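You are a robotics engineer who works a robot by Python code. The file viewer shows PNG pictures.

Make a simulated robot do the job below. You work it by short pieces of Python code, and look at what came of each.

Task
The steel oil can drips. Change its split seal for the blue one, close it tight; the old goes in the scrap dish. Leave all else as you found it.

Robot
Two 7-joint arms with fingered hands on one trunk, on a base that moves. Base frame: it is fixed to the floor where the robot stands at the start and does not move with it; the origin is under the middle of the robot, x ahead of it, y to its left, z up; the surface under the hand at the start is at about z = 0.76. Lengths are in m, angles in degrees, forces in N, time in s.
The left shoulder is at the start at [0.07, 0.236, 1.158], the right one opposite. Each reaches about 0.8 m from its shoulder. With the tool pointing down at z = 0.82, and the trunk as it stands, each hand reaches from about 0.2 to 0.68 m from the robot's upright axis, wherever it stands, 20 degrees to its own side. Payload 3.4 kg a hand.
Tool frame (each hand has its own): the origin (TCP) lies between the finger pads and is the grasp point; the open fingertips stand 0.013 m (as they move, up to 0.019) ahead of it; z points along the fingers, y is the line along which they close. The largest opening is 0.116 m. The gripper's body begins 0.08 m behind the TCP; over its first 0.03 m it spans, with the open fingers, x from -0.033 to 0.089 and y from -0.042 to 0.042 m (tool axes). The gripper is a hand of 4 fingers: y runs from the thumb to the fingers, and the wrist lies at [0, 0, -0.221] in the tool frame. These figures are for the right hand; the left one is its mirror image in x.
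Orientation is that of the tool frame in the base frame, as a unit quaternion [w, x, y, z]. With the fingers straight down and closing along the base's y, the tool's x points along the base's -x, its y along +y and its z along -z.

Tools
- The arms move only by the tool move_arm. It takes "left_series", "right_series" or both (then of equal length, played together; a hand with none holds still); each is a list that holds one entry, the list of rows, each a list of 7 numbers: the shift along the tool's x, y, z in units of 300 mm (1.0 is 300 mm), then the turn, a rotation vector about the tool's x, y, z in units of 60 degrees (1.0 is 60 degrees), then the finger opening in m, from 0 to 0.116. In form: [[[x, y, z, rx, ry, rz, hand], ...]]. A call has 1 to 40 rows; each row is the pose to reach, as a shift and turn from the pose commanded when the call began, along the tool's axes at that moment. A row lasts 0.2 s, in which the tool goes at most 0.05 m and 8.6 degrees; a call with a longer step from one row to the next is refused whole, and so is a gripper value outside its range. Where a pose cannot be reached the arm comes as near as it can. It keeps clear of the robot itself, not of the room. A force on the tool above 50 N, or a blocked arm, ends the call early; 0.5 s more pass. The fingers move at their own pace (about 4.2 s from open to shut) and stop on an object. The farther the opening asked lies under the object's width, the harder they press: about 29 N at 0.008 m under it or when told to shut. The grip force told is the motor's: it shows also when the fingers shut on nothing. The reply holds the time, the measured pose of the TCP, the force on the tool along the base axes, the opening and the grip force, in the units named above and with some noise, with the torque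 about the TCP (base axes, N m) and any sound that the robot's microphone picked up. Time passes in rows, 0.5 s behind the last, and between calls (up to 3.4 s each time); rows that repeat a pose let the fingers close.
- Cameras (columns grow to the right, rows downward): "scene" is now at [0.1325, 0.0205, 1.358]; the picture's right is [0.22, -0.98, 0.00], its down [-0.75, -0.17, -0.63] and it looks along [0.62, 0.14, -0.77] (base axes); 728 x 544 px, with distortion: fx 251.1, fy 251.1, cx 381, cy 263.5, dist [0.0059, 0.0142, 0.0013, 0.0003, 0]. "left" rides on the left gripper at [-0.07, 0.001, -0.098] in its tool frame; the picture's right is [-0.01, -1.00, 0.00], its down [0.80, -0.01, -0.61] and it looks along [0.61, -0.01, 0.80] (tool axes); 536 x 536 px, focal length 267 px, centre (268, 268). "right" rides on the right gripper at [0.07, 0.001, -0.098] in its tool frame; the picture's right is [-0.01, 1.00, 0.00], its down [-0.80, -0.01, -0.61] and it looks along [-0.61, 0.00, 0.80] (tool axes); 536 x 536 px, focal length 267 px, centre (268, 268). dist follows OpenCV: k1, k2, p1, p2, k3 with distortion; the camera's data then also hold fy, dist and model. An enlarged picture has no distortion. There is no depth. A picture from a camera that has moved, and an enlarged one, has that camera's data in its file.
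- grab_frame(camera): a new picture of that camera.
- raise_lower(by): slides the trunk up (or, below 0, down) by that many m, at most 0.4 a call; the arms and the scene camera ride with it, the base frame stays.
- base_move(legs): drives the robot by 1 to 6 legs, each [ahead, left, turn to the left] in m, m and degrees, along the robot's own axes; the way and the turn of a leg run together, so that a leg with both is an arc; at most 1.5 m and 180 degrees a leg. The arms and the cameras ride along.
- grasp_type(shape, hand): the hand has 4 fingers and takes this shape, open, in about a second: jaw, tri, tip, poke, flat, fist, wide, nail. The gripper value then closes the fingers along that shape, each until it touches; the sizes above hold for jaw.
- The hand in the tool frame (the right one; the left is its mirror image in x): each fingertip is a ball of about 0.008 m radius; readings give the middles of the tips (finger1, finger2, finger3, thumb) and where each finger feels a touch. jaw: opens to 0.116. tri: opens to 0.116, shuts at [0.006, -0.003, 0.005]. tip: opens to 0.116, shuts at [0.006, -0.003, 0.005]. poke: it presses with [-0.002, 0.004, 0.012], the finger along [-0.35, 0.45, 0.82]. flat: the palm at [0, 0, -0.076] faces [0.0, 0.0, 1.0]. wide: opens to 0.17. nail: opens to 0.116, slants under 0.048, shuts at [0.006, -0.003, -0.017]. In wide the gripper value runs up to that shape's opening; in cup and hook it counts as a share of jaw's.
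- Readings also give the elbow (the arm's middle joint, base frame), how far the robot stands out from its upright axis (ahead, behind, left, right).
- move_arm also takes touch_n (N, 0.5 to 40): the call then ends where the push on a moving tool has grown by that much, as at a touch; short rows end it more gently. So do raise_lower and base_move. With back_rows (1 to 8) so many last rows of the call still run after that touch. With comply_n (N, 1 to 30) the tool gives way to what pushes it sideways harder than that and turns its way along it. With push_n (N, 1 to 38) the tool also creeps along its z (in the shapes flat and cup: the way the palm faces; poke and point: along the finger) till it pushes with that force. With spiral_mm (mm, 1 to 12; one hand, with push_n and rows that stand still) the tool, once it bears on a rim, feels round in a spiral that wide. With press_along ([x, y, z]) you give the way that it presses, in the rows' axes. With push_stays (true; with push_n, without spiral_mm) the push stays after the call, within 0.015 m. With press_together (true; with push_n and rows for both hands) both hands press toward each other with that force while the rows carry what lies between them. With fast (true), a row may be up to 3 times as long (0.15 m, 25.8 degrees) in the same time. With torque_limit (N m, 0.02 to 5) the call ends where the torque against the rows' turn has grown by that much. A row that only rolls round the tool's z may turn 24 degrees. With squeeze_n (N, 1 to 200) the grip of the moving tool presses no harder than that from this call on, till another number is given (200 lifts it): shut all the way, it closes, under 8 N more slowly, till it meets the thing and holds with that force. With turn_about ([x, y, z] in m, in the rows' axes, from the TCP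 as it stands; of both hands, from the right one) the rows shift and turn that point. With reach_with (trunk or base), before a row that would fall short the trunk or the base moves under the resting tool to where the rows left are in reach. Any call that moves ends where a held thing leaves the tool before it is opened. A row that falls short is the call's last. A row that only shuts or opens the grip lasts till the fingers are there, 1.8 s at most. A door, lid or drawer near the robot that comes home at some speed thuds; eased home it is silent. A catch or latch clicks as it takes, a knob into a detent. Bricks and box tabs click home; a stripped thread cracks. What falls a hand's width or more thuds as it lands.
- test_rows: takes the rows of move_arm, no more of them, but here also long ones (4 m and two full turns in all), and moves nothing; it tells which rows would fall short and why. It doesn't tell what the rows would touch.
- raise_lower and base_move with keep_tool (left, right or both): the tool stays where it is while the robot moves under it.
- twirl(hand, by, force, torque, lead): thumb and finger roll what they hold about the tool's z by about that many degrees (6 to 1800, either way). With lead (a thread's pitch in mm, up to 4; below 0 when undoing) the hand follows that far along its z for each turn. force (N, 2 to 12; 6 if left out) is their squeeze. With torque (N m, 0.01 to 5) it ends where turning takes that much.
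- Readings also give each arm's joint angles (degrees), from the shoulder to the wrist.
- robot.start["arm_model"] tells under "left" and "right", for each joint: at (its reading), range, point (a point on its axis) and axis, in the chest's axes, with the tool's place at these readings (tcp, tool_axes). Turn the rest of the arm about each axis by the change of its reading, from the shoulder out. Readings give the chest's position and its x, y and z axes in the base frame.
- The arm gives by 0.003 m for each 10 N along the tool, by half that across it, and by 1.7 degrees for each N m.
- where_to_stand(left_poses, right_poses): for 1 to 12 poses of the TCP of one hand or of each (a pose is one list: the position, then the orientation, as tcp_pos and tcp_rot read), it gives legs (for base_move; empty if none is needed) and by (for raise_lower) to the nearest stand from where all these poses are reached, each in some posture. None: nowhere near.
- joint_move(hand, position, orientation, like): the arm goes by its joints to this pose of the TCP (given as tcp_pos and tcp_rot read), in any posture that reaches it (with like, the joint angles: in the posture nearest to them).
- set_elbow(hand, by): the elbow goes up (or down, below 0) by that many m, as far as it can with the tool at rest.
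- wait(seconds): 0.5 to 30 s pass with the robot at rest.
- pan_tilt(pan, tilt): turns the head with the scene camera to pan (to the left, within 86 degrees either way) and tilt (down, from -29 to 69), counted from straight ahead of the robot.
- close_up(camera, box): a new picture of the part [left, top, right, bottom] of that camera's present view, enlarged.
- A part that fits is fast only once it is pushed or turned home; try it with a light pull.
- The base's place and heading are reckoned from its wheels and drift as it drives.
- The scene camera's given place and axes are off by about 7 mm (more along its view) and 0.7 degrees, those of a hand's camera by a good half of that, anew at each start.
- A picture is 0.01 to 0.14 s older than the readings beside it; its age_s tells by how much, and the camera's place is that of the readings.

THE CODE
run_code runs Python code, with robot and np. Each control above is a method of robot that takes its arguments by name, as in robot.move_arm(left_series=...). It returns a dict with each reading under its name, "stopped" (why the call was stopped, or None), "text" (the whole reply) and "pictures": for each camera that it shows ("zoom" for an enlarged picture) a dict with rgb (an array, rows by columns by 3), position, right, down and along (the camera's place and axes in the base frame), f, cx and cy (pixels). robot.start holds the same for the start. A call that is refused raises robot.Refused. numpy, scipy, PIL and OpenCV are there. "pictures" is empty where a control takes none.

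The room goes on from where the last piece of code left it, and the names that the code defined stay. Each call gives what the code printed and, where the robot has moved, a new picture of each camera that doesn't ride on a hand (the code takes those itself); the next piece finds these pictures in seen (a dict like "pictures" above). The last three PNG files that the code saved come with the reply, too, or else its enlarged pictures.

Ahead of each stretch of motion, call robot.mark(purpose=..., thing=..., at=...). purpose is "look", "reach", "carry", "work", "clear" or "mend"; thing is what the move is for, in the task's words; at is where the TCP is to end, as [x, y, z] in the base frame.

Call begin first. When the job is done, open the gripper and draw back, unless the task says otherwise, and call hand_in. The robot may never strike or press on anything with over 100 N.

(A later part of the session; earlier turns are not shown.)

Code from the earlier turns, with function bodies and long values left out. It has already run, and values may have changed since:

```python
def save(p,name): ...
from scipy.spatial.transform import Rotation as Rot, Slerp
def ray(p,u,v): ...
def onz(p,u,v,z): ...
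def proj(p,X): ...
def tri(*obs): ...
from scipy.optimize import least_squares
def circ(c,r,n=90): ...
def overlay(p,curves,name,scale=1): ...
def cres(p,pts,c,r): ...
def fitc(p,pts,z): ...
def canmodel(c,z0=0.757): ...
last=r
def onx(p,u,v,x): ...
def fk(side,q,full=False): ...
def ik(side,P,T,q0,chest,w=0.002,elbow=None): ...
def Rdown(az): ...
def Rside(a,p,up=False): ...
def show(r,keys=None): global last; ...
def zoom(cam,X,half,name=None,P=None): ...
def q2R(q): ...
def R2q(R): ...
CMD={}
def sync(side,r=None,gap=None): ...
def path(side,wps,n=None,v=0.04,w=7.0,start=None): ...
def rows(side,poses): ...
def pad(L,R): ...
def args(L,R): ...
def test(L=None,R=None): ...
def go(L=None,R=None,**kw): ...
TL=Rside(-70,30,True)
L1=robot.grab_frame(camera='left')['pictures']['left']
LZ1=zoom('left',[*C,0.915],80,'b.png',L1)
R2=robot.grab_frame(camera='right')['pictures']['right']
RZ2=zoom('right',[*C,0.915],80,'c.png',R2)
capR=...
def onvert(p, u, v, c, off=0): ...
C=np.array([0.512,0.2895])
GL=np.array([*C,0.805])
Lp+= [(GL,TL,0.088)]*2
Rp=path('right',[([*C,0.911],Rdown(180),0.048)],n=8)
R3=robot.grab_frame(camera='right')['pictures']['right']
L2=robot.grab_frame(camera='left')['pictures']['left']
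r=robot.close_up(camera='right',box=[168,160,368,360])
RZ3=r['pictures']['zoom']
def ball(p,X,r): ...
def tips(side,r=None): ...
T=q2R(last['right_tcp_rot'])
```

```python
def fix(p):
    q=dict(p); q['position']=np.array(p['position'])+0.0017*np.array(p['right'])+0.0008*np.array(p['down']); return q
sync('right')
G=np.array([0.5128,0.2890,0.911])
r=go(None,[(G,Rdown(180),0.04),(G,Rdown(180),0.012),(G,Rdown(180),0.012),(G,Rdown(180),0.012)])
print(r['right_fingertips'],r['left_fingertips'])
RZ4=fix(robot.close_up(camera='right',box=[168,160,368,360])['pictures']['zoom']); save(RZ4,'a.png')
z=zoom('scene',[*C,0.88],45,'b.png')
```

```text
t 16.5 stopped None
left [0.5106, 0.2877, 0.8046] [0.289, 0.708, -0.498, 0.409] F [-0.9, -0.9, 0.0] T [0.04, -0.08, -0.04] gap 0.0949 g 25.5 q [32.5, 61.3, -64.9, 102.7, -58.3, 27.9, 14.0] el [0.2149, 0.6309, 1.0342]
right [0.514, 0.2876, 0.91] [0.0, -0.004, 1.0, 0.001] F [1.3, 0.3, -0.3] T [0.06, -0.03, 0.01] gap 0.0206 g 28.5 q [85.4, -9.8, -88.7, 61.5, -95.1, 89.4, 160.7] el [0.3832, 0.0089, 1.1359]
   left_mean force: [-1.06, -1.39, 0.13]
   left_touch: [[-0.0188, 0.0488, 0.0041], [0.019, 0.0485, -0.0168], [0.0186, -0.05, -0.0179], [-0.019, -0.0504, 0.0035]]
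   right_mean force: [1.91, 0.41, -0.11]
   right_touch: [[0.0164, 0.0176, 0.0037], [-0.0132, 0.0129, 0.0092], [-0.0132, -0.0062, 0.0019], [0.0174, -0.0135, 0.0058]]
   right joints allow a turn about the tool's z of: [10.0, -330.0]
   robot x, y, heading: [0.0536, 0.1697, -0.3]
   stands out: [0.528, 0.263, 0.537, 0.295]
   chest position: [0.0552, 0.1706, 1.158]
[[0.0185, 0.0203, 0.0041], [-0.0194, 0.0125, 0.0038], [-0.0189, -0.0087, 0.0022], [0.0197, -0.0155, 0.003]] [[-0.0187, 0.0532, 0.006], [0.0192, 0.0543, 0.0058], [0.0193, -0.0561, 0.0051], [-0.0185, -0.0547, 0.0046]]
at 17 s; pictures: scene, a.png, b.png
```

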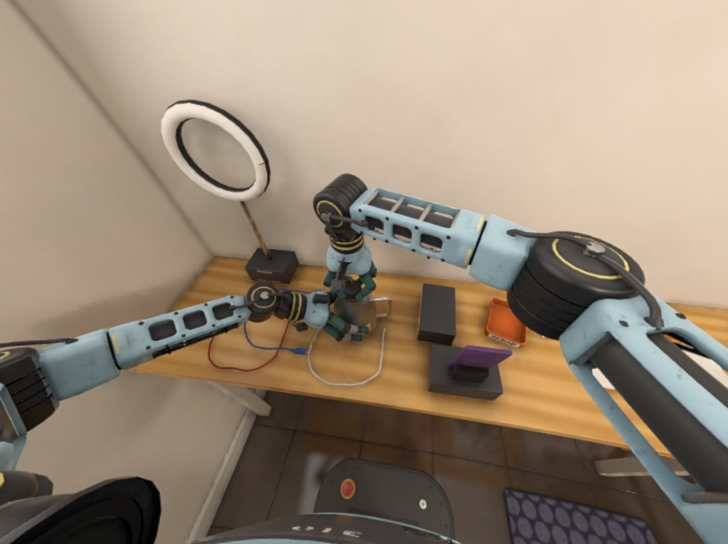

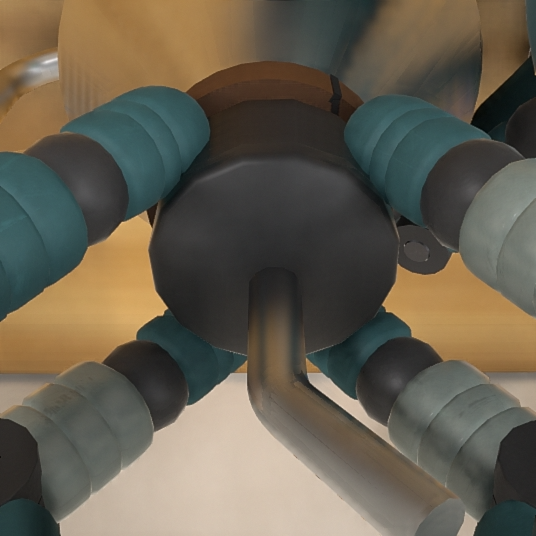

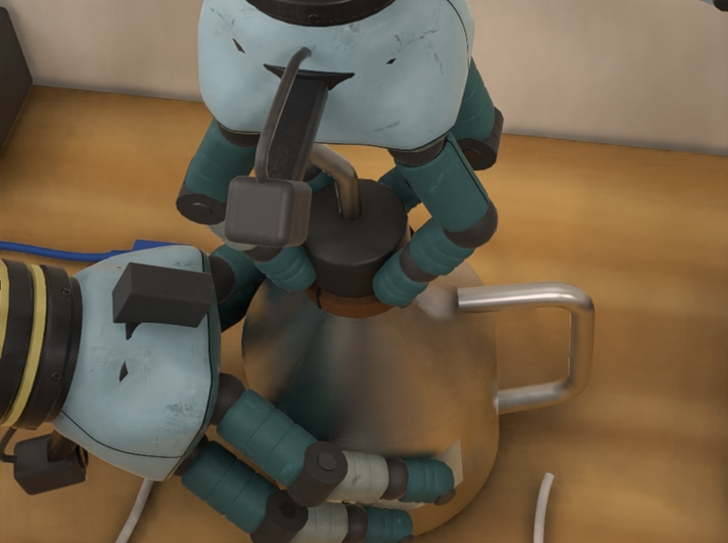

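```python
def tipfit(side='right',r=None):
    t=np.array((r or last)[side+'_fingertips'])
    s=least_squares(lambda q:np.linalg.norm(t[:,:2]-q[:2],axis=1)-q[2],[0,0,0.025]); return s.x
def turn(deg,rise,off,step=12,**kw):
    """deg>0 = clockwise from above (about tool +z); rise in m"""
    P0,R0,g=CMD['right']; n=int(np.ceil(abs(deg)/step))
    rw=[[0,0,-rise*(i/n)/0.3,0,0,deg*(i/n)/60,g] for i in range(1,n+1)]
    off=np.array([off[0],off[1],0.])
    r=robot.move_arm(right_series=[rw],turn_about=[float(x) for x in off],**kw); show(r)
    if r['stopped'] or 'push_n' in kw: sync('right',r)
    else:
        R1=R0@Rot.from_euler('z',deg,degrees=True).as_matrix()
        CMD['right']=(P0+R0@off-R1@off-R0[:,2]*rise,R1,g)
    T=q2R(r['right_tcp_rot']); f=tipfit()
    print('az',np.degrees(np.arctan2(T[1,0],T[0,0])).round(1),'tipfit',f,'centre',np.array(r['right_tcp_pos'])+T@[f[0],f[1],0])
    return r
print(tipfit())
robot.mark(purpose='work',thing='cap of the oil can',at=[0.512,0.2895,0.914])
r=turn(-96,0.0007,(0.0022,0.0017),torque_limit=2.5)
z=fix(robot.close_up(camera='right',box=[148,140,388,380])['pictures']['zoom']); save(z,'a.png')
z=zoom('scene',[*C,0.88],45,'b.png')
```

```text
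[0.0027 0.002  0.0243]
t 18.7 stopped None
left [0.5108, 0.287, 0.8046] [0.285, 0.711, -0.496, 0.409] F [-0.7, -4.0, 0.7] T [0.15, 0.05, 0.04] gap 0.0949 g 25.1 q [32.9, 61.2, -65.3, 102.8, -58.9, 27.6, 14.9] el [0.2193, 0.6349, 1.0371]
right [0.5128, 0.291, 0.9099] [0.001, 0.743, -0.669, 0.001] F [-0.7, 4.0, 0.1] T [0.01, 0.06, -0.02] gap 0.0204 g 29.2 q [86.7, -10.9, -90.5, 60.3, -93.0, 88.5, 65.1] el [0.3833, 0.0109, 1.1426]
   left_touch: [[-0.0182, 0.049, 0.0048], [0.0188, 0.0483, -0.0168], [0.019, -0.0503, -0.0171], [-0.0188, -0.0505, 0.0036]]
   right_touch: [[0.016, 0.0172, 0.0047], [-0.0139, 0.0124, 0.0069], [-0.0144, -0.0058, 0.0027], [0.0169, -0.0136, 0.0065]]
   right joints allow a turn about the tool's z of: [110.0, -230.0]
   robot x, y, heading: [0.0536, 0.1697, -0.3]
   stands out: [0.528, 0.263, 0.537, 0.296]
   chest position: [0.0549, 0.1709, 1.158]
az -84.0 tipfit [0.0028 0.0018 0.0244] centre [0.5113 0.288  0.9099]
at 19 s; pictures: scene, a.png, b.png
```

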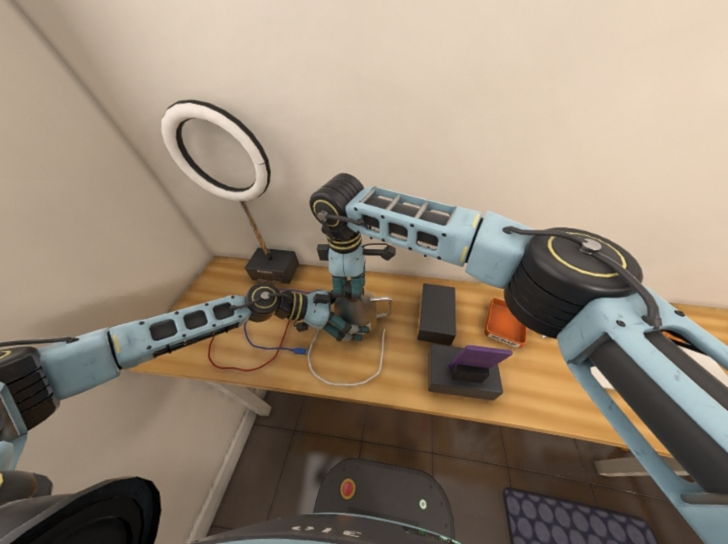

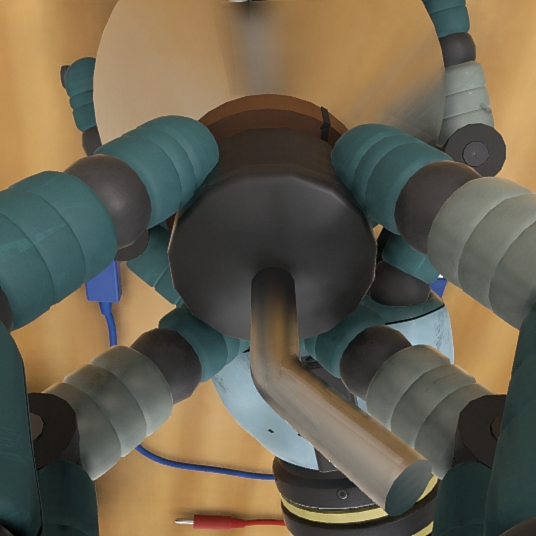

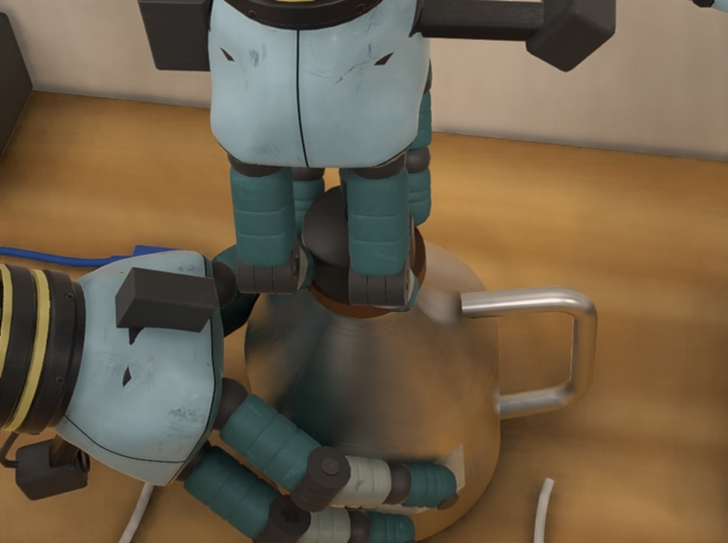

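```python
def turn(deg,rise,off,step=12,shift=(0,0),hold=0,**kw):
    P0,R0,g=CMD['right']; n=int(np.ceil(abs(deg)/step))
    d=R0.T@np.array([shift[0],shift[1],rise])
    rw=[[*[float(x) for x in d*(i/n)/0.3],0,0,deg*(i/n)/60,g] for i in range(1,n+1)]
    rw+=[rw[-1]]*hold
    off=np.array([off[0],off[1],0.])
    r=robot.move_arm(right_series=[rw],turn_about=[float(x) for x in off],**kw); show(r)
    if r['stopped'] or 'push_n' in kw: sync('right',r)
    else:
        R1=R0@Rot.from_euler('z',deg,degrees=True).as_matrix()
        CMD['right']=(P0+R0@off-R1@off+R0@d,R1,g)
    T=q2R(r['right_tcp_rot']); f=tipfit()
    print('az',np.degrees(np.arctan2(T[1,0],T[0,0])).round(1),'tipfit',f,'centre',np.array(r['right_tcp_pos'])+T@[f[0],f[1],0])
    return r
r=turn(-224,0.0035,(0.0028,0.0019),step=14,shift=(0,0.001))
z=fix(robot.close_up(camera='right',box=[148,140,388,380])['pictures']['zoom']); save(z,'a.png')
z=zoom('scene',[*C,0.88],45,'b.png')
```

```text
t 22.5 stopped None
left [0.511, 0.2877, 0.8046] [0.285, 0.711, -0.496, 0.409] F [0.7, -3.4, -0.6] T [0.13, 0.04, 0.05] gap 0.095 g 25.5 q [32.7, 61.3, -65.1, 102.8, -58.7, 27.7, 14.6] el [0.2112, 0.6292, 1.0365]
right [0.5124, 0.2848, 0.9124] [0.001, 0.338, 0.941, 0.002] F [-0.7, 2.1, -2.5] T [0.02, 0.08, -0.04] gap 0.0206 g 29.0 q [88.4, -9.1, -92.3, 62.9, -90.7, 87.1, -158.4] el [0.3874, 0.0029, 1.1523]
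   left_touch: [[-0.019, 0.0492, 0.0047], [0.0188, 0.0496, -0.0171], [0.0185, -0.0499, -0.0178], [-0.019, -0.0489, 0.0034]]
   right_touch: [[0.0154, 0.0165, 0.0025], [-0.0146, 0.0117, 0.008], [-0.0151, -0.0056, 0.002], [0.0163, -0.0154, 0.0068]]
   right joints allow a turn about the tool's z of: [330.0, -10.0]
   robot x, y, heading: [0.0536, 0.1697, -0.3]
   stands out: [0.528, 0.263, 0.537, 0.294]
   chest position: [0.0552, 0.1708, 1.158]
az 140.5 tipfit [0.0029 0.0016 0.0245] centre [0.5112 0.2879 0.9124]
at 22 s; pictures: scene, a.png, b.png
```

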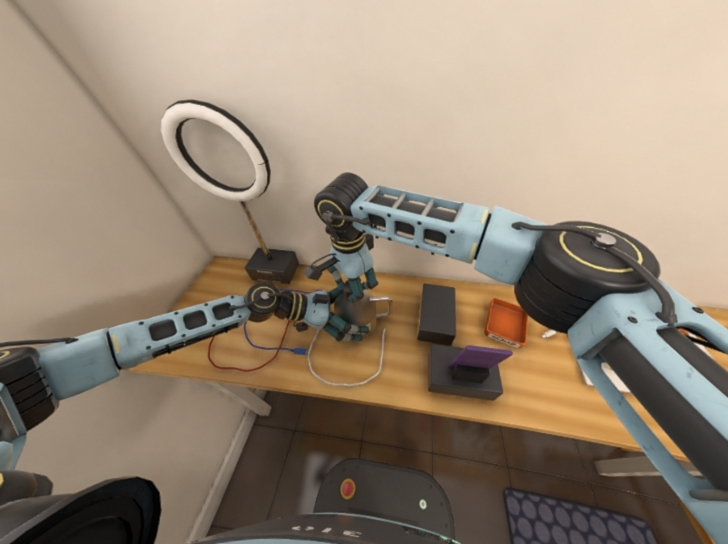

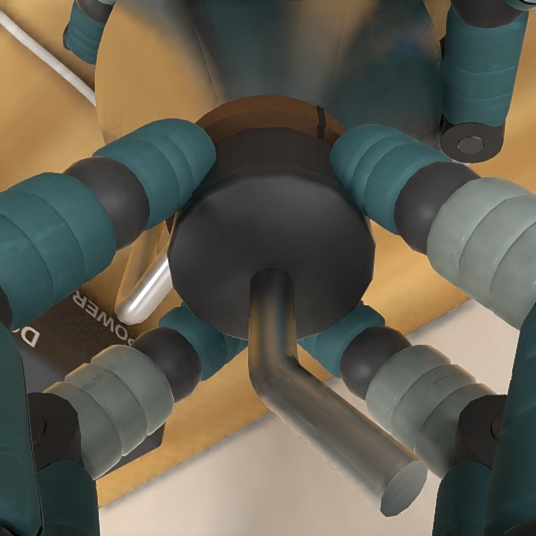

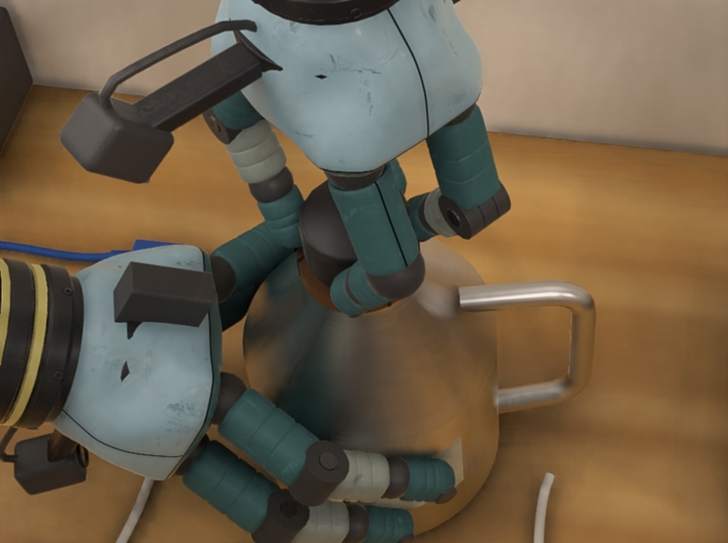

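```python
P,T,g=CMD['right']
r=go(None,[(P+[0,0,0.003*i],T,g) for i in range(1,6)],touch_n=6)
z=fix(robot.close_up(camera='right',box=[148,140,388,380])['pictures']['zoom']); save(z,'a.png')
z=zoom('scene',[*C,0.88],45,'b.png')
```

```text
t 23.5 stopped stopped in row 3 (right hand): the force on the tool changed by as much as was asked; the commanded pose now lies on the row's line, as far along as the tool got
left [0.5111, 0.2877, 0.8046] [0.286, 0.71, -0.497, 0.409] F [-0.2, -1.1, 0.6] T [0.12, -0.05, 0.03] gap 0.0949 g 25.5 q [33.0, 61.3, -65.4, 102.9, -59.1, 27.5, 15.0] el [0.2159, 0.6288, 1.0359]
right [0.5123, 0.2847, 0.9125] [0.001, 0.338, 0.941, 0.002] F [1.0, 2.4, -1.3] T [-0.02, -0.01, -0.03] gap 0.0206 g 28.9 q [88.4, -9.0, -92.3, 62.9, -90.7, 87.1, -158.5] el [0.3871, 0.002, 1.1477]
   left_touch: [[-0.0192, 0.0491, 0.0044], [0.0187, 0.049, -0.0171], [0.0188, -0.0501, -0.0184], [-0.0197, -0.05, 0.0028]]
   right_touch: [[0.0159, 0.0155, 0.0037], [-0.014, 0.0116, 0.0081], [-0.0147, -0.0061, 0.0029], [0.0163, -0.0151, 0.0075]]
   right joints allow a turn about the tool's z of: [330.0, -10.0]
   robot x, y, heading: [0.0536, 0.1697, -0.3]
   stands out: [0.528, 0.263, 0.537, 0.294]
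   chest position: [0.0552, 0.1712, 1.1581]
   stopped in row 3 (right hand): the force on the tool changed by as much as was asked; the commanded pose now lies on the row's line, as far along as the tool got
at 23 s; pictures: scene, a.png, b.png
```

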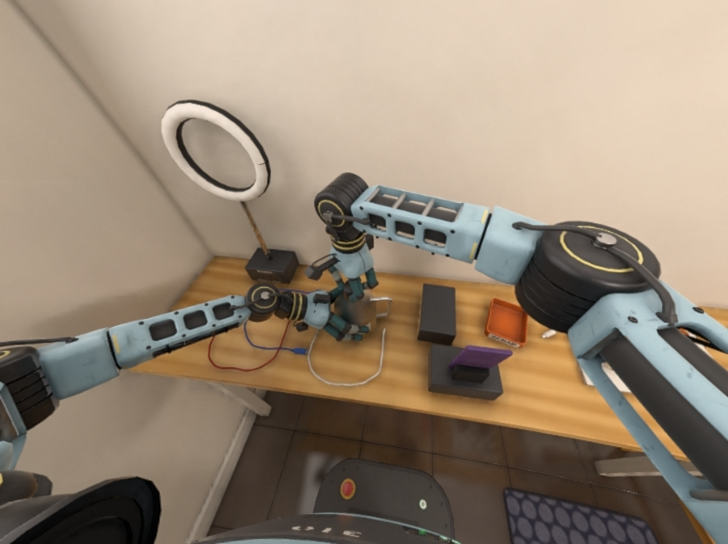

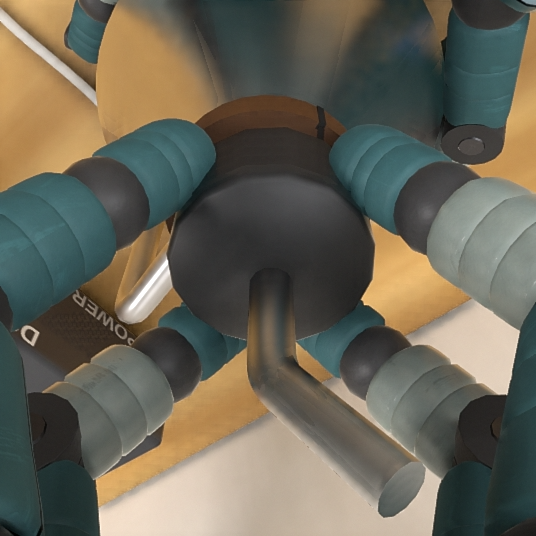

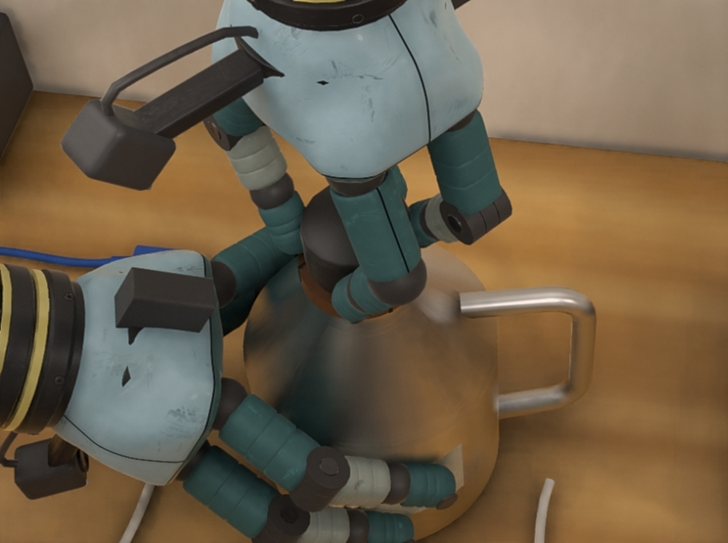

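```python
def azof(T): return np.degrees(np.arctan2(T[1,0],T[0,0]))
def ease(n): t=np.arange(1,n+1)/n; return 0.6*t+0.4*(3*t*t-2*t**3)
P,T,g=CMD['right']; a0=azof(T); G=np.array([0.5115,0.2885,0.9130])
Rp=[(P,T,0.042)]+[(P+(G-P)*min(1,u*3),Rdown(a0-320*u),0.042) for u in ease(17)]
r=go(None,Rp)
RZ5=fix(robot.close_up(camera='right',box=[168,160,368,360])['pictures']['zoom'])
t=np.array(r['right_tcp_pos'])
overlay(RZ5,[circ([*t[:2],0.9155],0.02),circ([*t[:2],0.8955],0.0225)]+[ball(RZ5,X,0.008) for X in tips('right')],'a.png',2)
z=zoom('scene',[*C,0.89],30,'b.png')
```

```text
t 28.2 stopped None
left [0.5111, 0.2875, 0.8044] [0.287, 0.71, -0.497, 0.407] F [-0.4, 0.4, -0.2] T [0.04, 0.07, -0.04] gap 0.0946 g 24.4 q [33.2, 61.5, -65.3, 103.0, -59.0, 27.9, 15.3] el [0.2171, 0.6342, 1.0342]
right [0.5121, 0.2901, 0.9125] [-0.001, -0.004, 1.0, -0.003] F [-0.2, -0.1, -0.6] T [0.03, 0.02, 0.02] gap 0.0416 g 0.0 q [88.7, -10.8, -92.2, 60.6, -90.2, 87.9, 161.0] el [0.3844, 0.0124, 1.1507]
   left_touch: [[-0.0193, 0.0485, 0.0042], [0.0191, 0.0491, -0.0169], [0.0187, -0.05, -0.0172], [-0.0189, -0.0491, 0.0029]]
   right joints allow a turn about the tool's z of: [10.0, -330.0]
   robot x, y, heading: [0.0536, 0.1697, -0.3]
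   stands out: [0.528, 0.263, 0.538, 0.296]
   chest position: [0.0563, 0.1707, 1.1551]
at 28 s; pictures: scene, a.png, b.png
```

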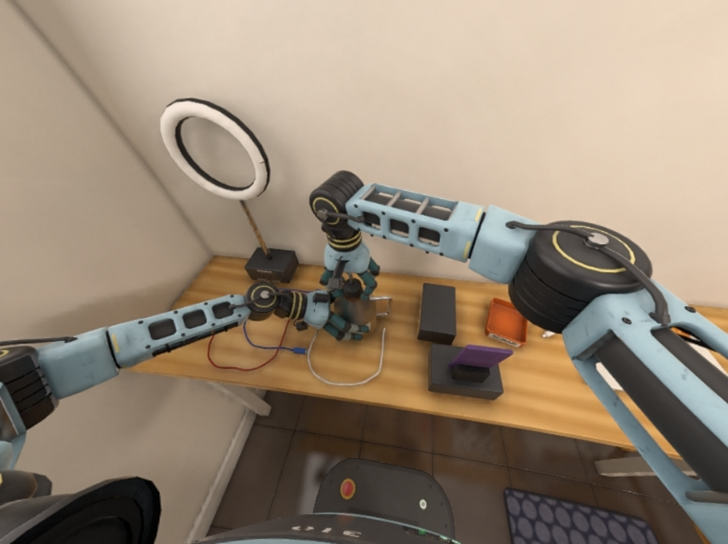

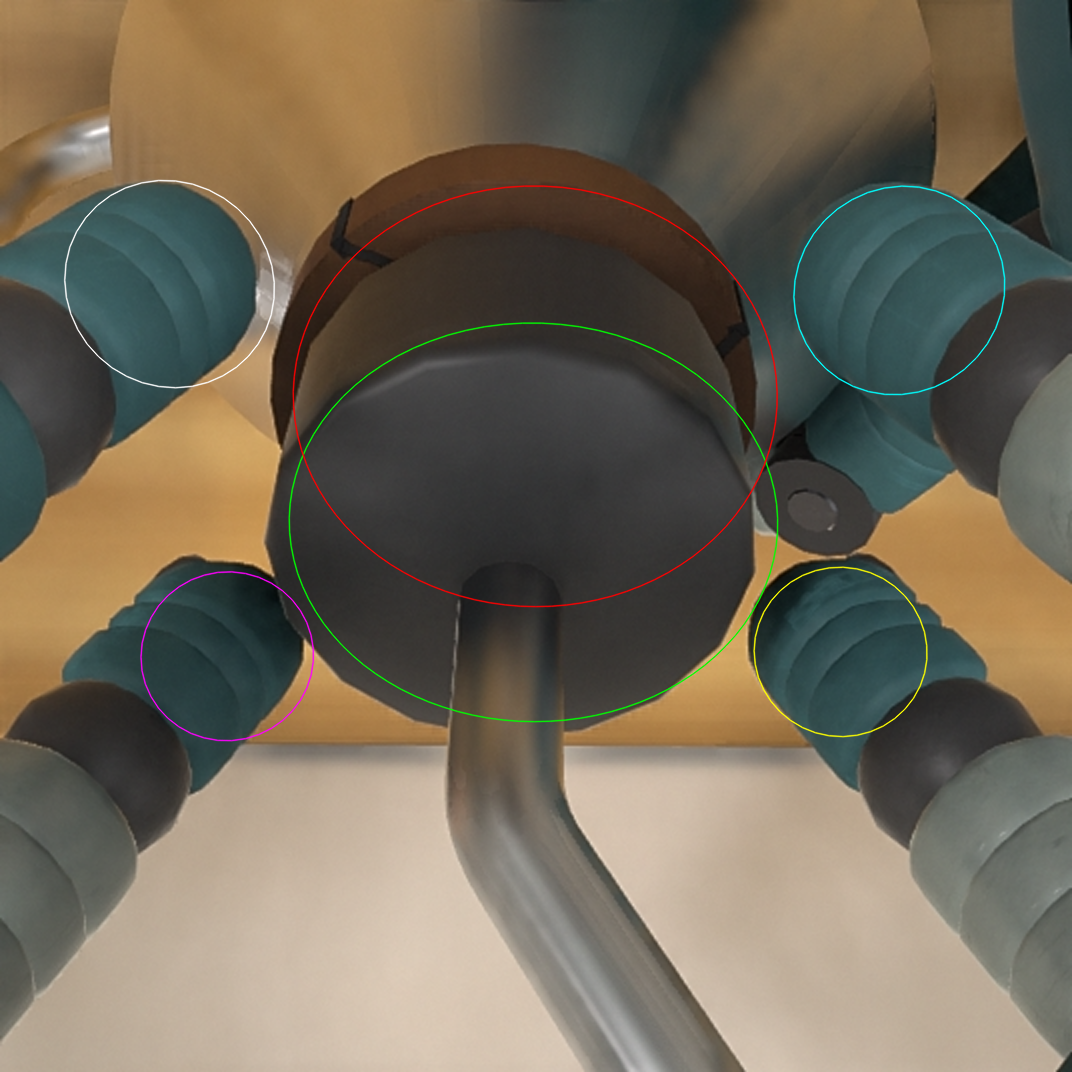

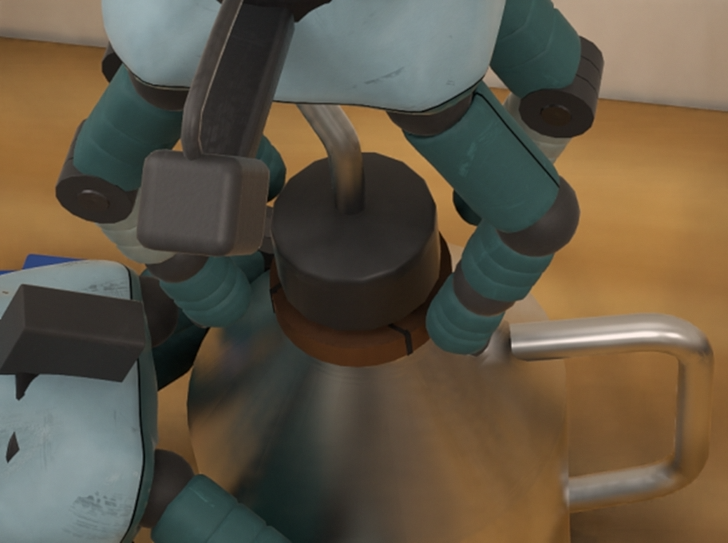

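```python
sync('right')
G=np.array([0.5120,0.2888,0.915])
r=go(None,[(G,Rdown(180),0.036)]+[(G,Rdown(180),0.012)]*2)
print(r['right_fingertips'],tipfit())
z=fix(robot.close_up(camera='right',box=[148,140,388,380])['pictures']['zoom']); save(z,'a.png')
```

```text
t 29.8 stopped None
left [0.5111, 0.287, 0.8044] [0.287, 0.711, -0.497, 0.407] F [0.5, -1.5, -0.1] T [0.14, 0.08, -0.04] gap 0.0943 g 23.6 q [33.4, 61.5, -65.5, 103.1, -59.3, 27.8, 15.7] el [0.2157, 0.6338, 1.0311]
right [0.5123, 0.29, 0.9135] [0.002, 0.001, 1.0, 0.002] F [0.2, 3.7, 0.0] T [0.02, -0.04, 0.02] gap 0.0222 g 29.4 q [88.9, -9.6, -92.1, 62.5, -90.5, 87.3, 162.1] el [0.3863, 0.0091, 1.1506]
   left_mean force: [-0.14, -1.11, 0.19]
   left_touch: [[-0.0195, 0.0481, 0.0037], [0.0186, 0.0488, -0.0172], [0.0195, -0.05, -0.016], [-0.0192, -0.0497, 0.0037]]
   right_mean force: [0.04, 1.87, -0.05]
   right_touch: [[0.0151, 0.0126, 0.0029], [-0.0151, 0.0124, 0.0024], [-0.015, -0.012, 0.0033], [0.0161, -0.0118, 0.0026]]
   right joints allow a turn about the tool's z of: [10.0, -330.0]
   robot x, y, heading: [0.0536, 0.1697, -0.3]
   stands out: [0.528, 0.263, 0.538, 0.295]
   chest position: [0.0565, 0.1707, 1.1551]
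[[0.0196, 0.0153, 0.0025], [-0.0187, 0.0152, 0.0033], [-0.0186, -0.0152, 0.0027], [0.019, -0.015, 0.0025]] [0.0003 0.0003 0.0243]
at 30 s; pictures: scene, a.png
```

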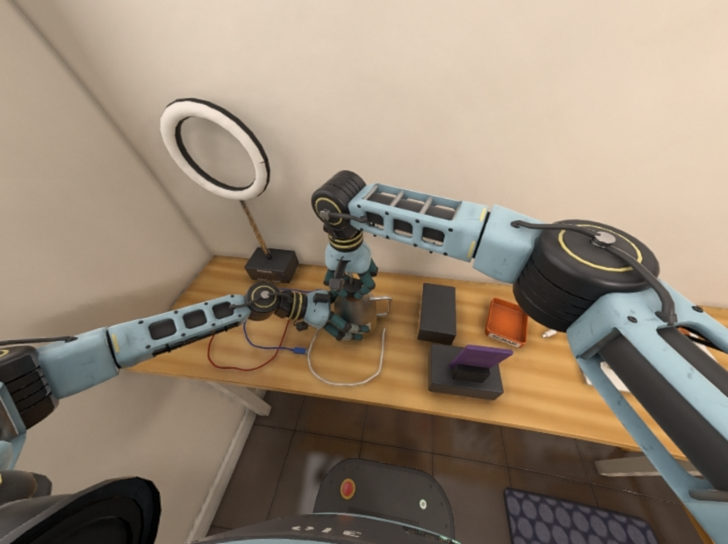

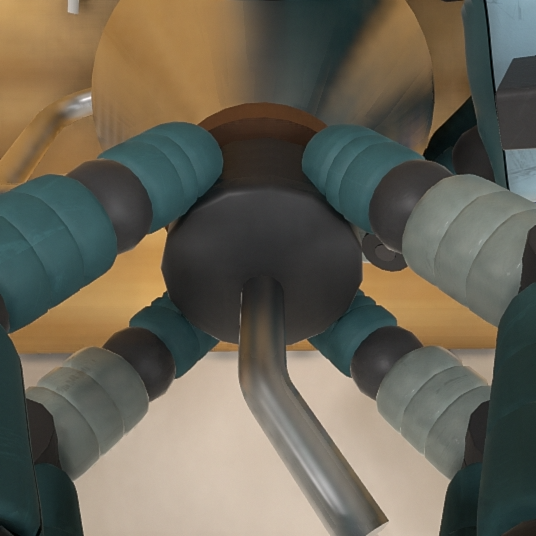

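```python
r=turn(-200,0.0045,(0.0003,0.0003),step=14,shift=(0,0.0005),hold=2)
z=fix(robot.close_up(camera='right',box=[148,140,388,380])['pictures']['zoom']); save(z,'a.png')
z=zoom('scene',[*C,0.89],30,'b.png')
```

```text
t 33.4 stopped None
left [0.5117, 0.2871, 0.8058] [0.286, 0.711, -0.497, 0.407] F [1.3, 0.1, 4.4] T [0.21, 0.04, 0.01] gap 0.0947 g 24.0 q [33.5, 61.8, -65.6, 103.6, -59.4, 27.5, 16.0] el [0.2162, 0.6326, 1.0353]
right [0.5107, 0.2891, 0.9183] [-0.001, 0.985, 0.174, -0.001] F [-1.9, 0.9, -11.8] T [-0.11, 0.0, -0.03] gap 0.0222 g 28.3 q [89.5, -9.8, -92.2, 62.2, -89.6, 87.7, -38.2] el [0.388, 0.0059, 1.1526]
   left_mean force: [0.24, -1.34, 4.61]
   left_touch: [[-0.0191, 0.047, 0.0039], [0.0186, 0.0481, -0.0157], [0.0191, -0.0504, -0.0168], [-0.0177, -0.0504, 0.0031]]
   right_mean force: [-1.07, 0.71, -11.84]
   right_touch: [[0.0157, 0.0119, 0.0033], [-0.0152, 0.0121, 0.0026], [-0.0159, -0.0125, 0.003], [0.0162, -0.0126, 0.0022]]
   right joints allow a turn about the tool's z of: [210.0, -130.0]
   robot x, y, heading: [0.0536, 0.1697, -0.3]
   stands out: [0.553, 0.263, 0.538, 0.295]
   chest position: [0.0559, 0.1717, 1.1559]
az 20.0 tipfit [0.0004 0.0001 0.0244] centre [0.5111 0.2891 0.9183]
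at 33 s; pictures: scene, a.png, b.png
```

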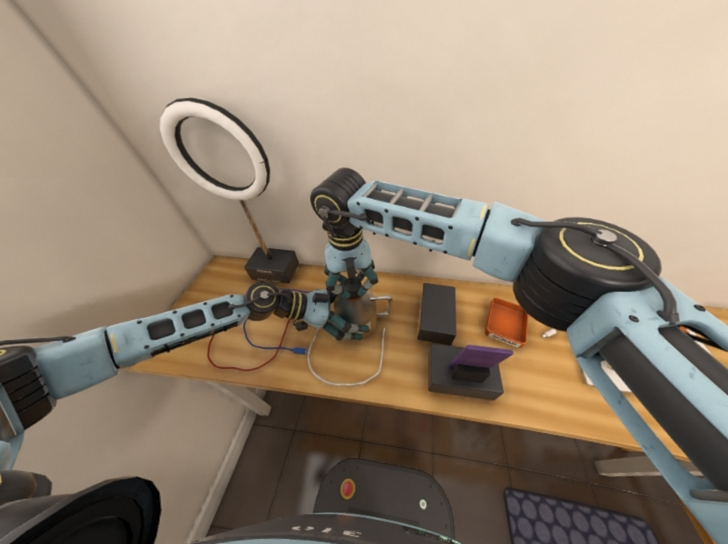

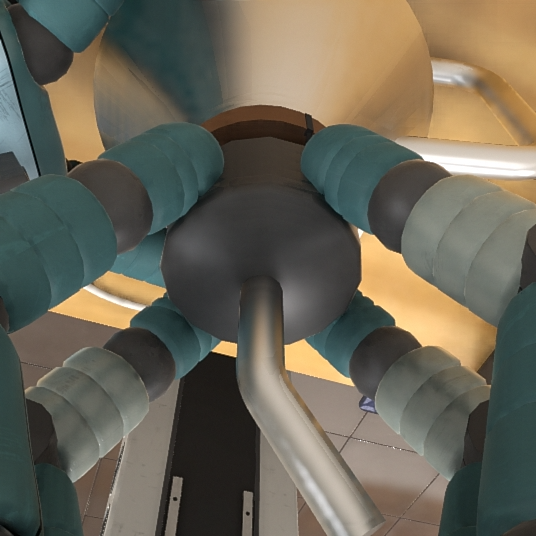

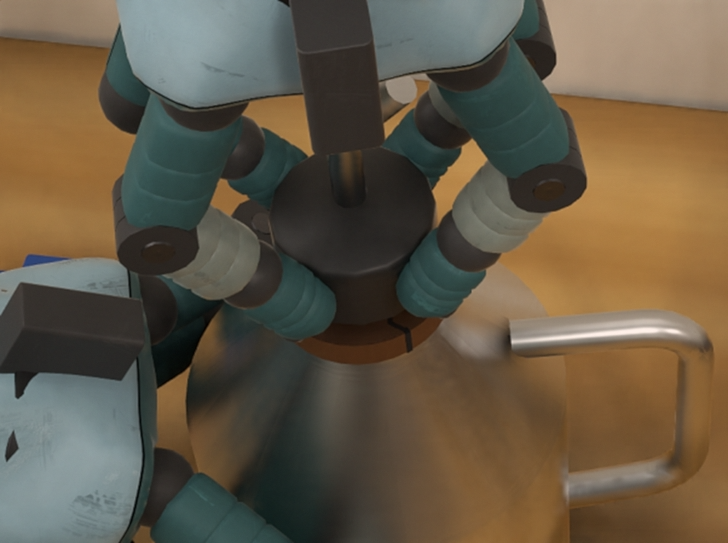

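```python
r=turn(-124,-0.002,(0.0003,0.0002),step=14,shift=(0.0003,0),hold=2)
z=fix(robot.close_up(camera='right',box=[148,140,388,380])['pictures']['zoom']); save(z,'a.png')
z=zoom('scene',[*C,0.89],30,'b.png')
```

```text
t 36.1 stopped None
left [0.511, 0.2879, 0.8032] [0.284, 0.712, -0.497, 0.407] F [-0.2, -1.7, 1.4] T [0.23, 0.05, -0.01] gap 0.0947 g 23.8 q [33.5, 61.6, -65.6, 103.3, -59.5, 27.6, 15.9] el [0.2169, 0.6305, 1.0313]
right [0.5121, 0.2884, 0.9166] [0.003, 0.307, 0.952, 0.002] F [0.6, 3.5, -4.5] T [0.07, -0.06, -0.01] gap 0.0222 g 29.4 q [89.5, -9.7, -92.4, 62.4, -89.8, 87.4, -162.0] el [0.388, 0.0059, 1.1526]
   left_mean force: [0.44, -2.2, 0.5]
   left_touch: [[-0.0188, 0.0482, 0.0034], [0.0186, 0.0483, -0.0172], [0.0185, -0.0505, -0.0171], [-0.0179, -0.0518, 0.0032]]
   right_mean force: [-0.36, 2.59, -4.28]
   right_touch: [[0.0153, 0.012, 0.003], [-0.0162, 0.0117, 0.003], [-0.0144, -0.0119, 0.0029], [0.0161, -0.0115, 0.0031]]
   right joints allow a turn about the tool's z of: [330.0, -10.0]
   robot x, y, heading: [0.0536, 0.1697, -0.3]
   stands out: [0.528, 0.263, 0.538, 0.295]
   chest position: [0.0555, 0.1719, 1.1559]
az 144.3 tipfit [0.0004 0.0002 0.0243] centre [0.5119 0.2888 0.9166]
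at 36 s; pictures: scene, a.png, b.png
```

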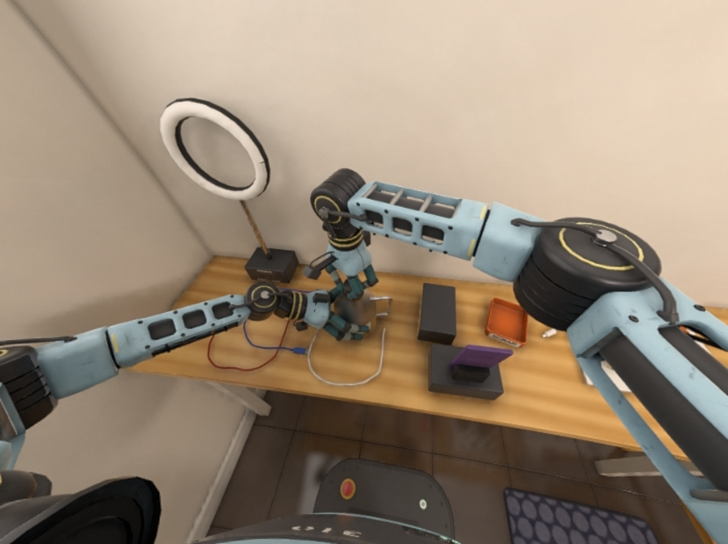

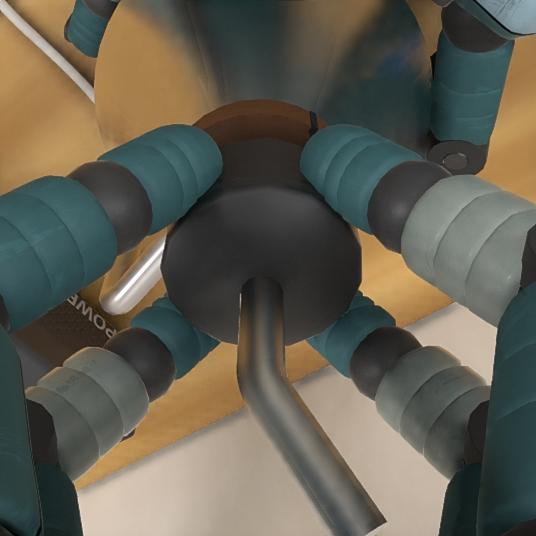

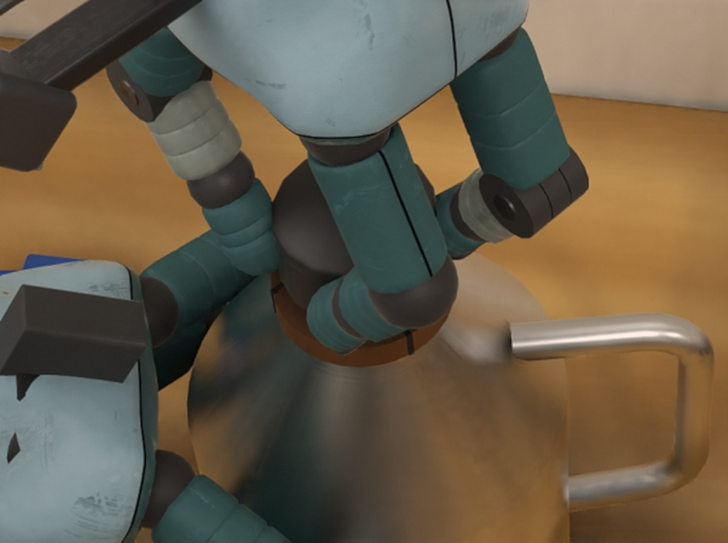

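```python
def rewind(deg,d=(0,0,0),close=True):
    P,T,g=CMD['right']; a0=azof(T); G=P+np.array(d)
    Rp=[(P,T,0.040)]+[(P+(G-P)*u,Rdown(a0-deg*u),0.040) for u in ease(int(np.ceil(abs(deg)/19.2)))]
    if close: Rp+=[(G,Rdown(a0-deg),0.012)]*2
    r=go(None,Rp); print(r['right_fingertips'],tipfit()); return r
print(CMD['right'][0])
P=CMD['right'][0]
r=rewind(324,np.array([0.5120,0.2895,0.9175])-P)
z=fix(robot.close_up(camera='right',box=[148,140,388,380])['pictures']['zoom']); save(z,'a.png')
z=zoom('scene',[*C,0.89],30,'b.png')
```

```text
[0.5121 0.2894 0.9175]
t 42.8 stopped None
left [0.5109, 0.2878, 0.8031] [0.287, 0.71, -0.498, 0.407] F [0.1, -1.8, -0.1] T [0.14, 0.1, -0.03] gap 0.0947 g 24.2 q [33.4, 61.6, -65.5, 103.2, -59.3, 27.8, 15.7] el [0.2169, 0.6305, 1.0313]
right [0.5113, 0.2896, 0.9169] [-0.001, -0.002, 1.0, -0.001] F [-0.2, 1.9, -1.2] T [0.06, -0.01, 0.0] gap 0.0226 g 20.1 q [91.2, -10.2, -94.6, 61.7, -86.7, 86.3, 161.6] el [0.3866, 0.0068, 1.1575]
   left_mean force: [0.02, -0.79, 0.16]
   left_touch: [[-0.0192, 0.0472, 0.0042], [0.0185, 0.0478, -0.0165], [0.0186, -0.05, -0.0165], [-0.0175, -0.051, 0.0028]]
   right_mean force: [0.02, 2.01, -0.47]
   right_touch: [[0.0146, 0.0118, 0.0032], [-0.0154, 0.0118, 0.0031], [-0.015, -0.0115, 0.0032], [0.0159, -0.0116, 0.0024]]
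   right joints allow a turn about the tool's z of: [10.0, -330.0]
   robot x, y, heading: [0.0536, 0.1697, -0.3]
   stands out: [0.528, 0.263, 0.538, 0.295]
   chest position: [0.0556, 0.1718, 1.1559]
[[0.0196, 0.0153, 0.0025], [-0.0187, 0.0152, 0.0033], [-0.0195, -0.0167, 0.0028], [0.0199, -0.0152, 0.0028]] [ 0.     -0.0007  0.0249]
at 43 s; pictures: scene, a.png, b.png
```

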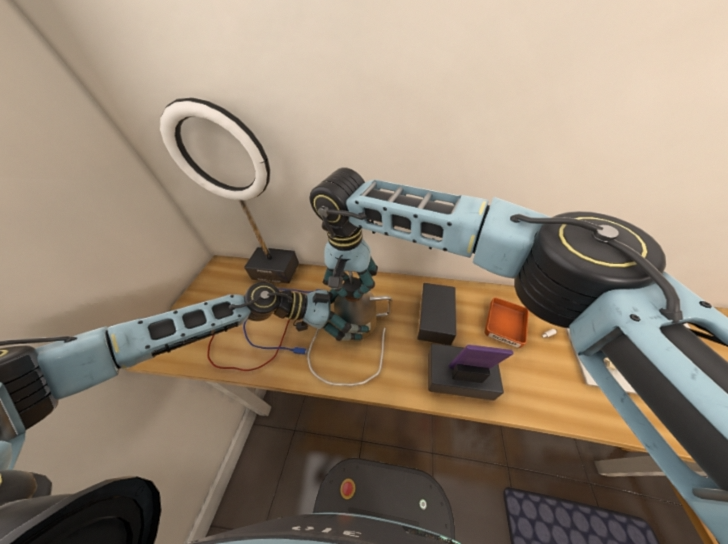

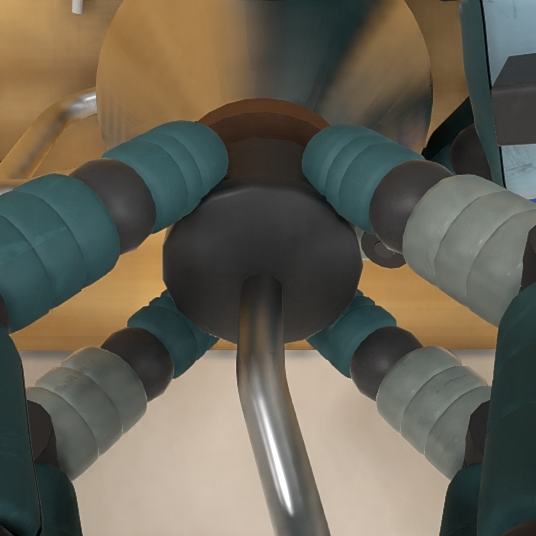

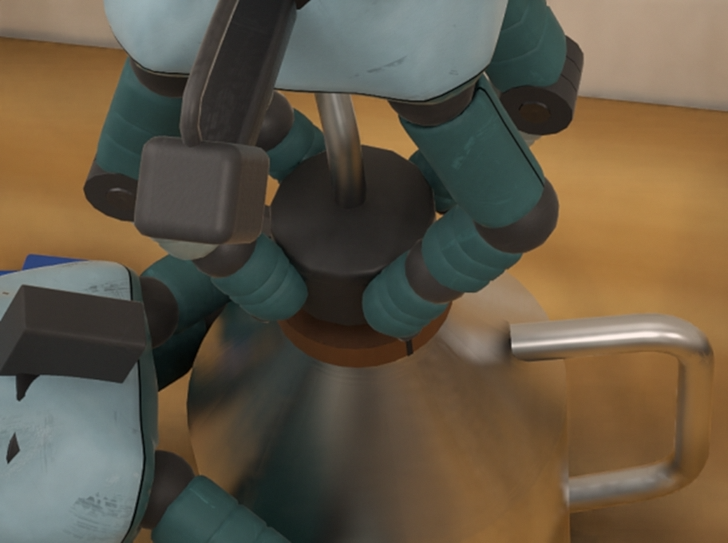

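```python
r=turn(-180,0.003,(0.0001,0.0),step=14,hold=2)
z=fix(robot.close_up(camera='right',box=[148,140,388,380])['pictures']['zoom']); save(z,'a.png')
z=zoom('scene',[*C,0.89],30,'b.png')
```

```text
t 46.3 stopped None
left [0.511, 0.2879, 0.8031] [0.287, 0.711, -0.497, 0.407] F [0.3, -1.1, -1.0] T [0.07, 0.08, 0.02] gap 0.0947 g 24.7 q [33.3, 61.6, -65.5, 103.2, -59.2, 27.7, 15.6] el [0.2169, 0.6305, 1.0313]
right [0.5114, 0.2882, 0.9215] [0.0, 1.0, -0.005, 0.0] F [0.1, 0.5, 0.1] T [0.02, -0.04, 0.03] gap 0.0217 g 20.2 q [90.6, -9.6, -93.1, 62.5, -88.1, 87.3, -17.6] el [0.3864, 0.0047, 1.1592]
   left_mean force: [0.28, -1.22, 0.16]
   left_touch: [[-0.0194, 0.0481, 0.0037], [0.0178, 0.0476, -0.017], [0.0187, -0.0491, -0.0167], [-0.0183, -0.0515, 0.0024]]
   right_mean force: [1.38, 1.16, 0.15]
   right_touch: [[0.0142, 0.0116, 0.0027], [-0.0145, 0.012, 0.003], [-0.0147, -0.0134, 0.0031], [0.0164, -0.0117, 0.0034]]
   right joints allow a turn about the tool's z of: [190.0, -150.0]
   robot x, y, heading: [0.0536, 0.1697, -0.3]
   stands out: [0.555, 0.263, 0.538, 0.295]
   chest position: [0.0554, 0.1716, 1.1559]
az -0.6 tipfit [-0.0003 -0.0004  0.0247] centre [0.5112 0.2886 0.9215]
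at 46 s; pictures: scene, a.png, b.png
```

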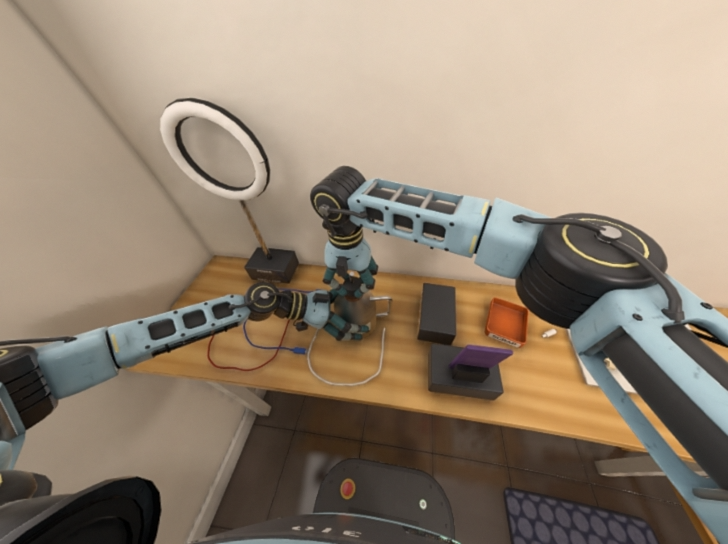

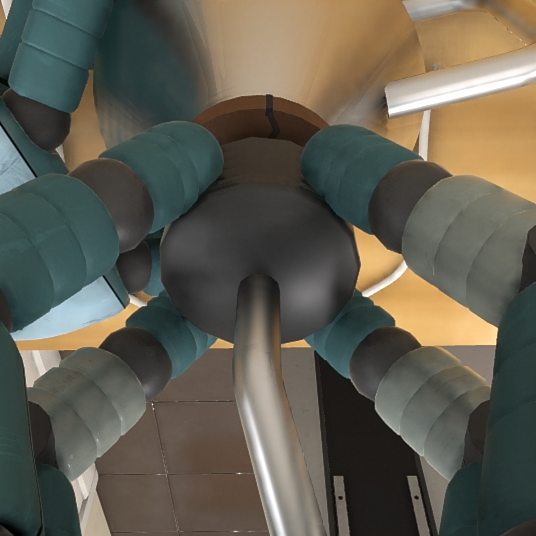

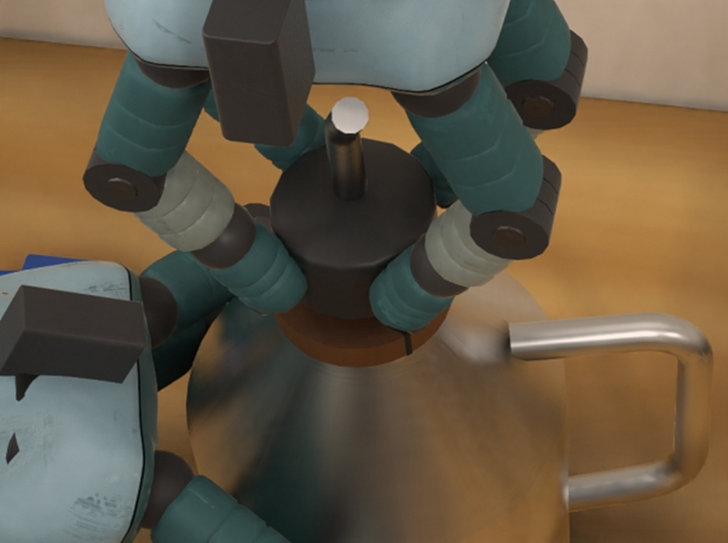

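```python
robot.mark(purpose='carry',thing='cap of the oil can',at=[0.595,0.185,0.775])
P,T,g=CMD['right']
r=go(None,[(P+[0,0,0.005*i],T,g) for i in range(1,10)],touch_n=5)
z=fix(robot.close_up(camera='right',box=[148,100,388,340])['pictures']['zoom']); save(z,'a.png'); RZ6=z
z=zoom('scene',[*C,0.91],30,'b.png'); SZ6=z
```

```text
t 48.7 stopped None
left [0.511, 0.2879, 0.803] [0.287, 0.711, -0.497, 0.406] F [0.8, -1.2, -0.1] T [0.11, 0.11, 0.02] gap 0.0947 g 24.6 q [33.3, 61.5, -65.4, 103.1, -59.1, 27.8, 15.6] el [0.2169, 0.6305, 1.0313]
right [0.511, 0.2866, 0.9668] [0.0, 1.0, -0.005, -0.001] F [0.8, -0.3, -0.2] T [0.0, 0.0, -0.02] gap 0.0219 g 20.1 q [94.9, -9.7, -89.8, 61.9, -85.5, 91.6, -17.9] el [0.3873, 0.0073, 1.1771]
   left_touch: [[-0.0188, 0.0489, 0.0034], [0.0174, 0.0483, -0.0171], [0.0184, -0.0498, -0.0168], [-0.018, -0.0517, 0.0032]]
   right_touch: [[0.0149, 0.0121, 0.0031], [-0.015, 0.0112, 0.0026], [-0.0147, -0.0131, 0.0038], [0.016, -0.0121, 0.0032]]
   right joints allow a turn about the tool's z of: [190.0, -150.0]
   robot x, y, heading: [0.0536, 0.1697, -0.3]
   stands out: [0.555, 0.263, 0.538, 0.295]
   chest position: [0.0554, 0.1715, 1.1559]
at 49 s; pictures: scene, a.png, b.png
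```

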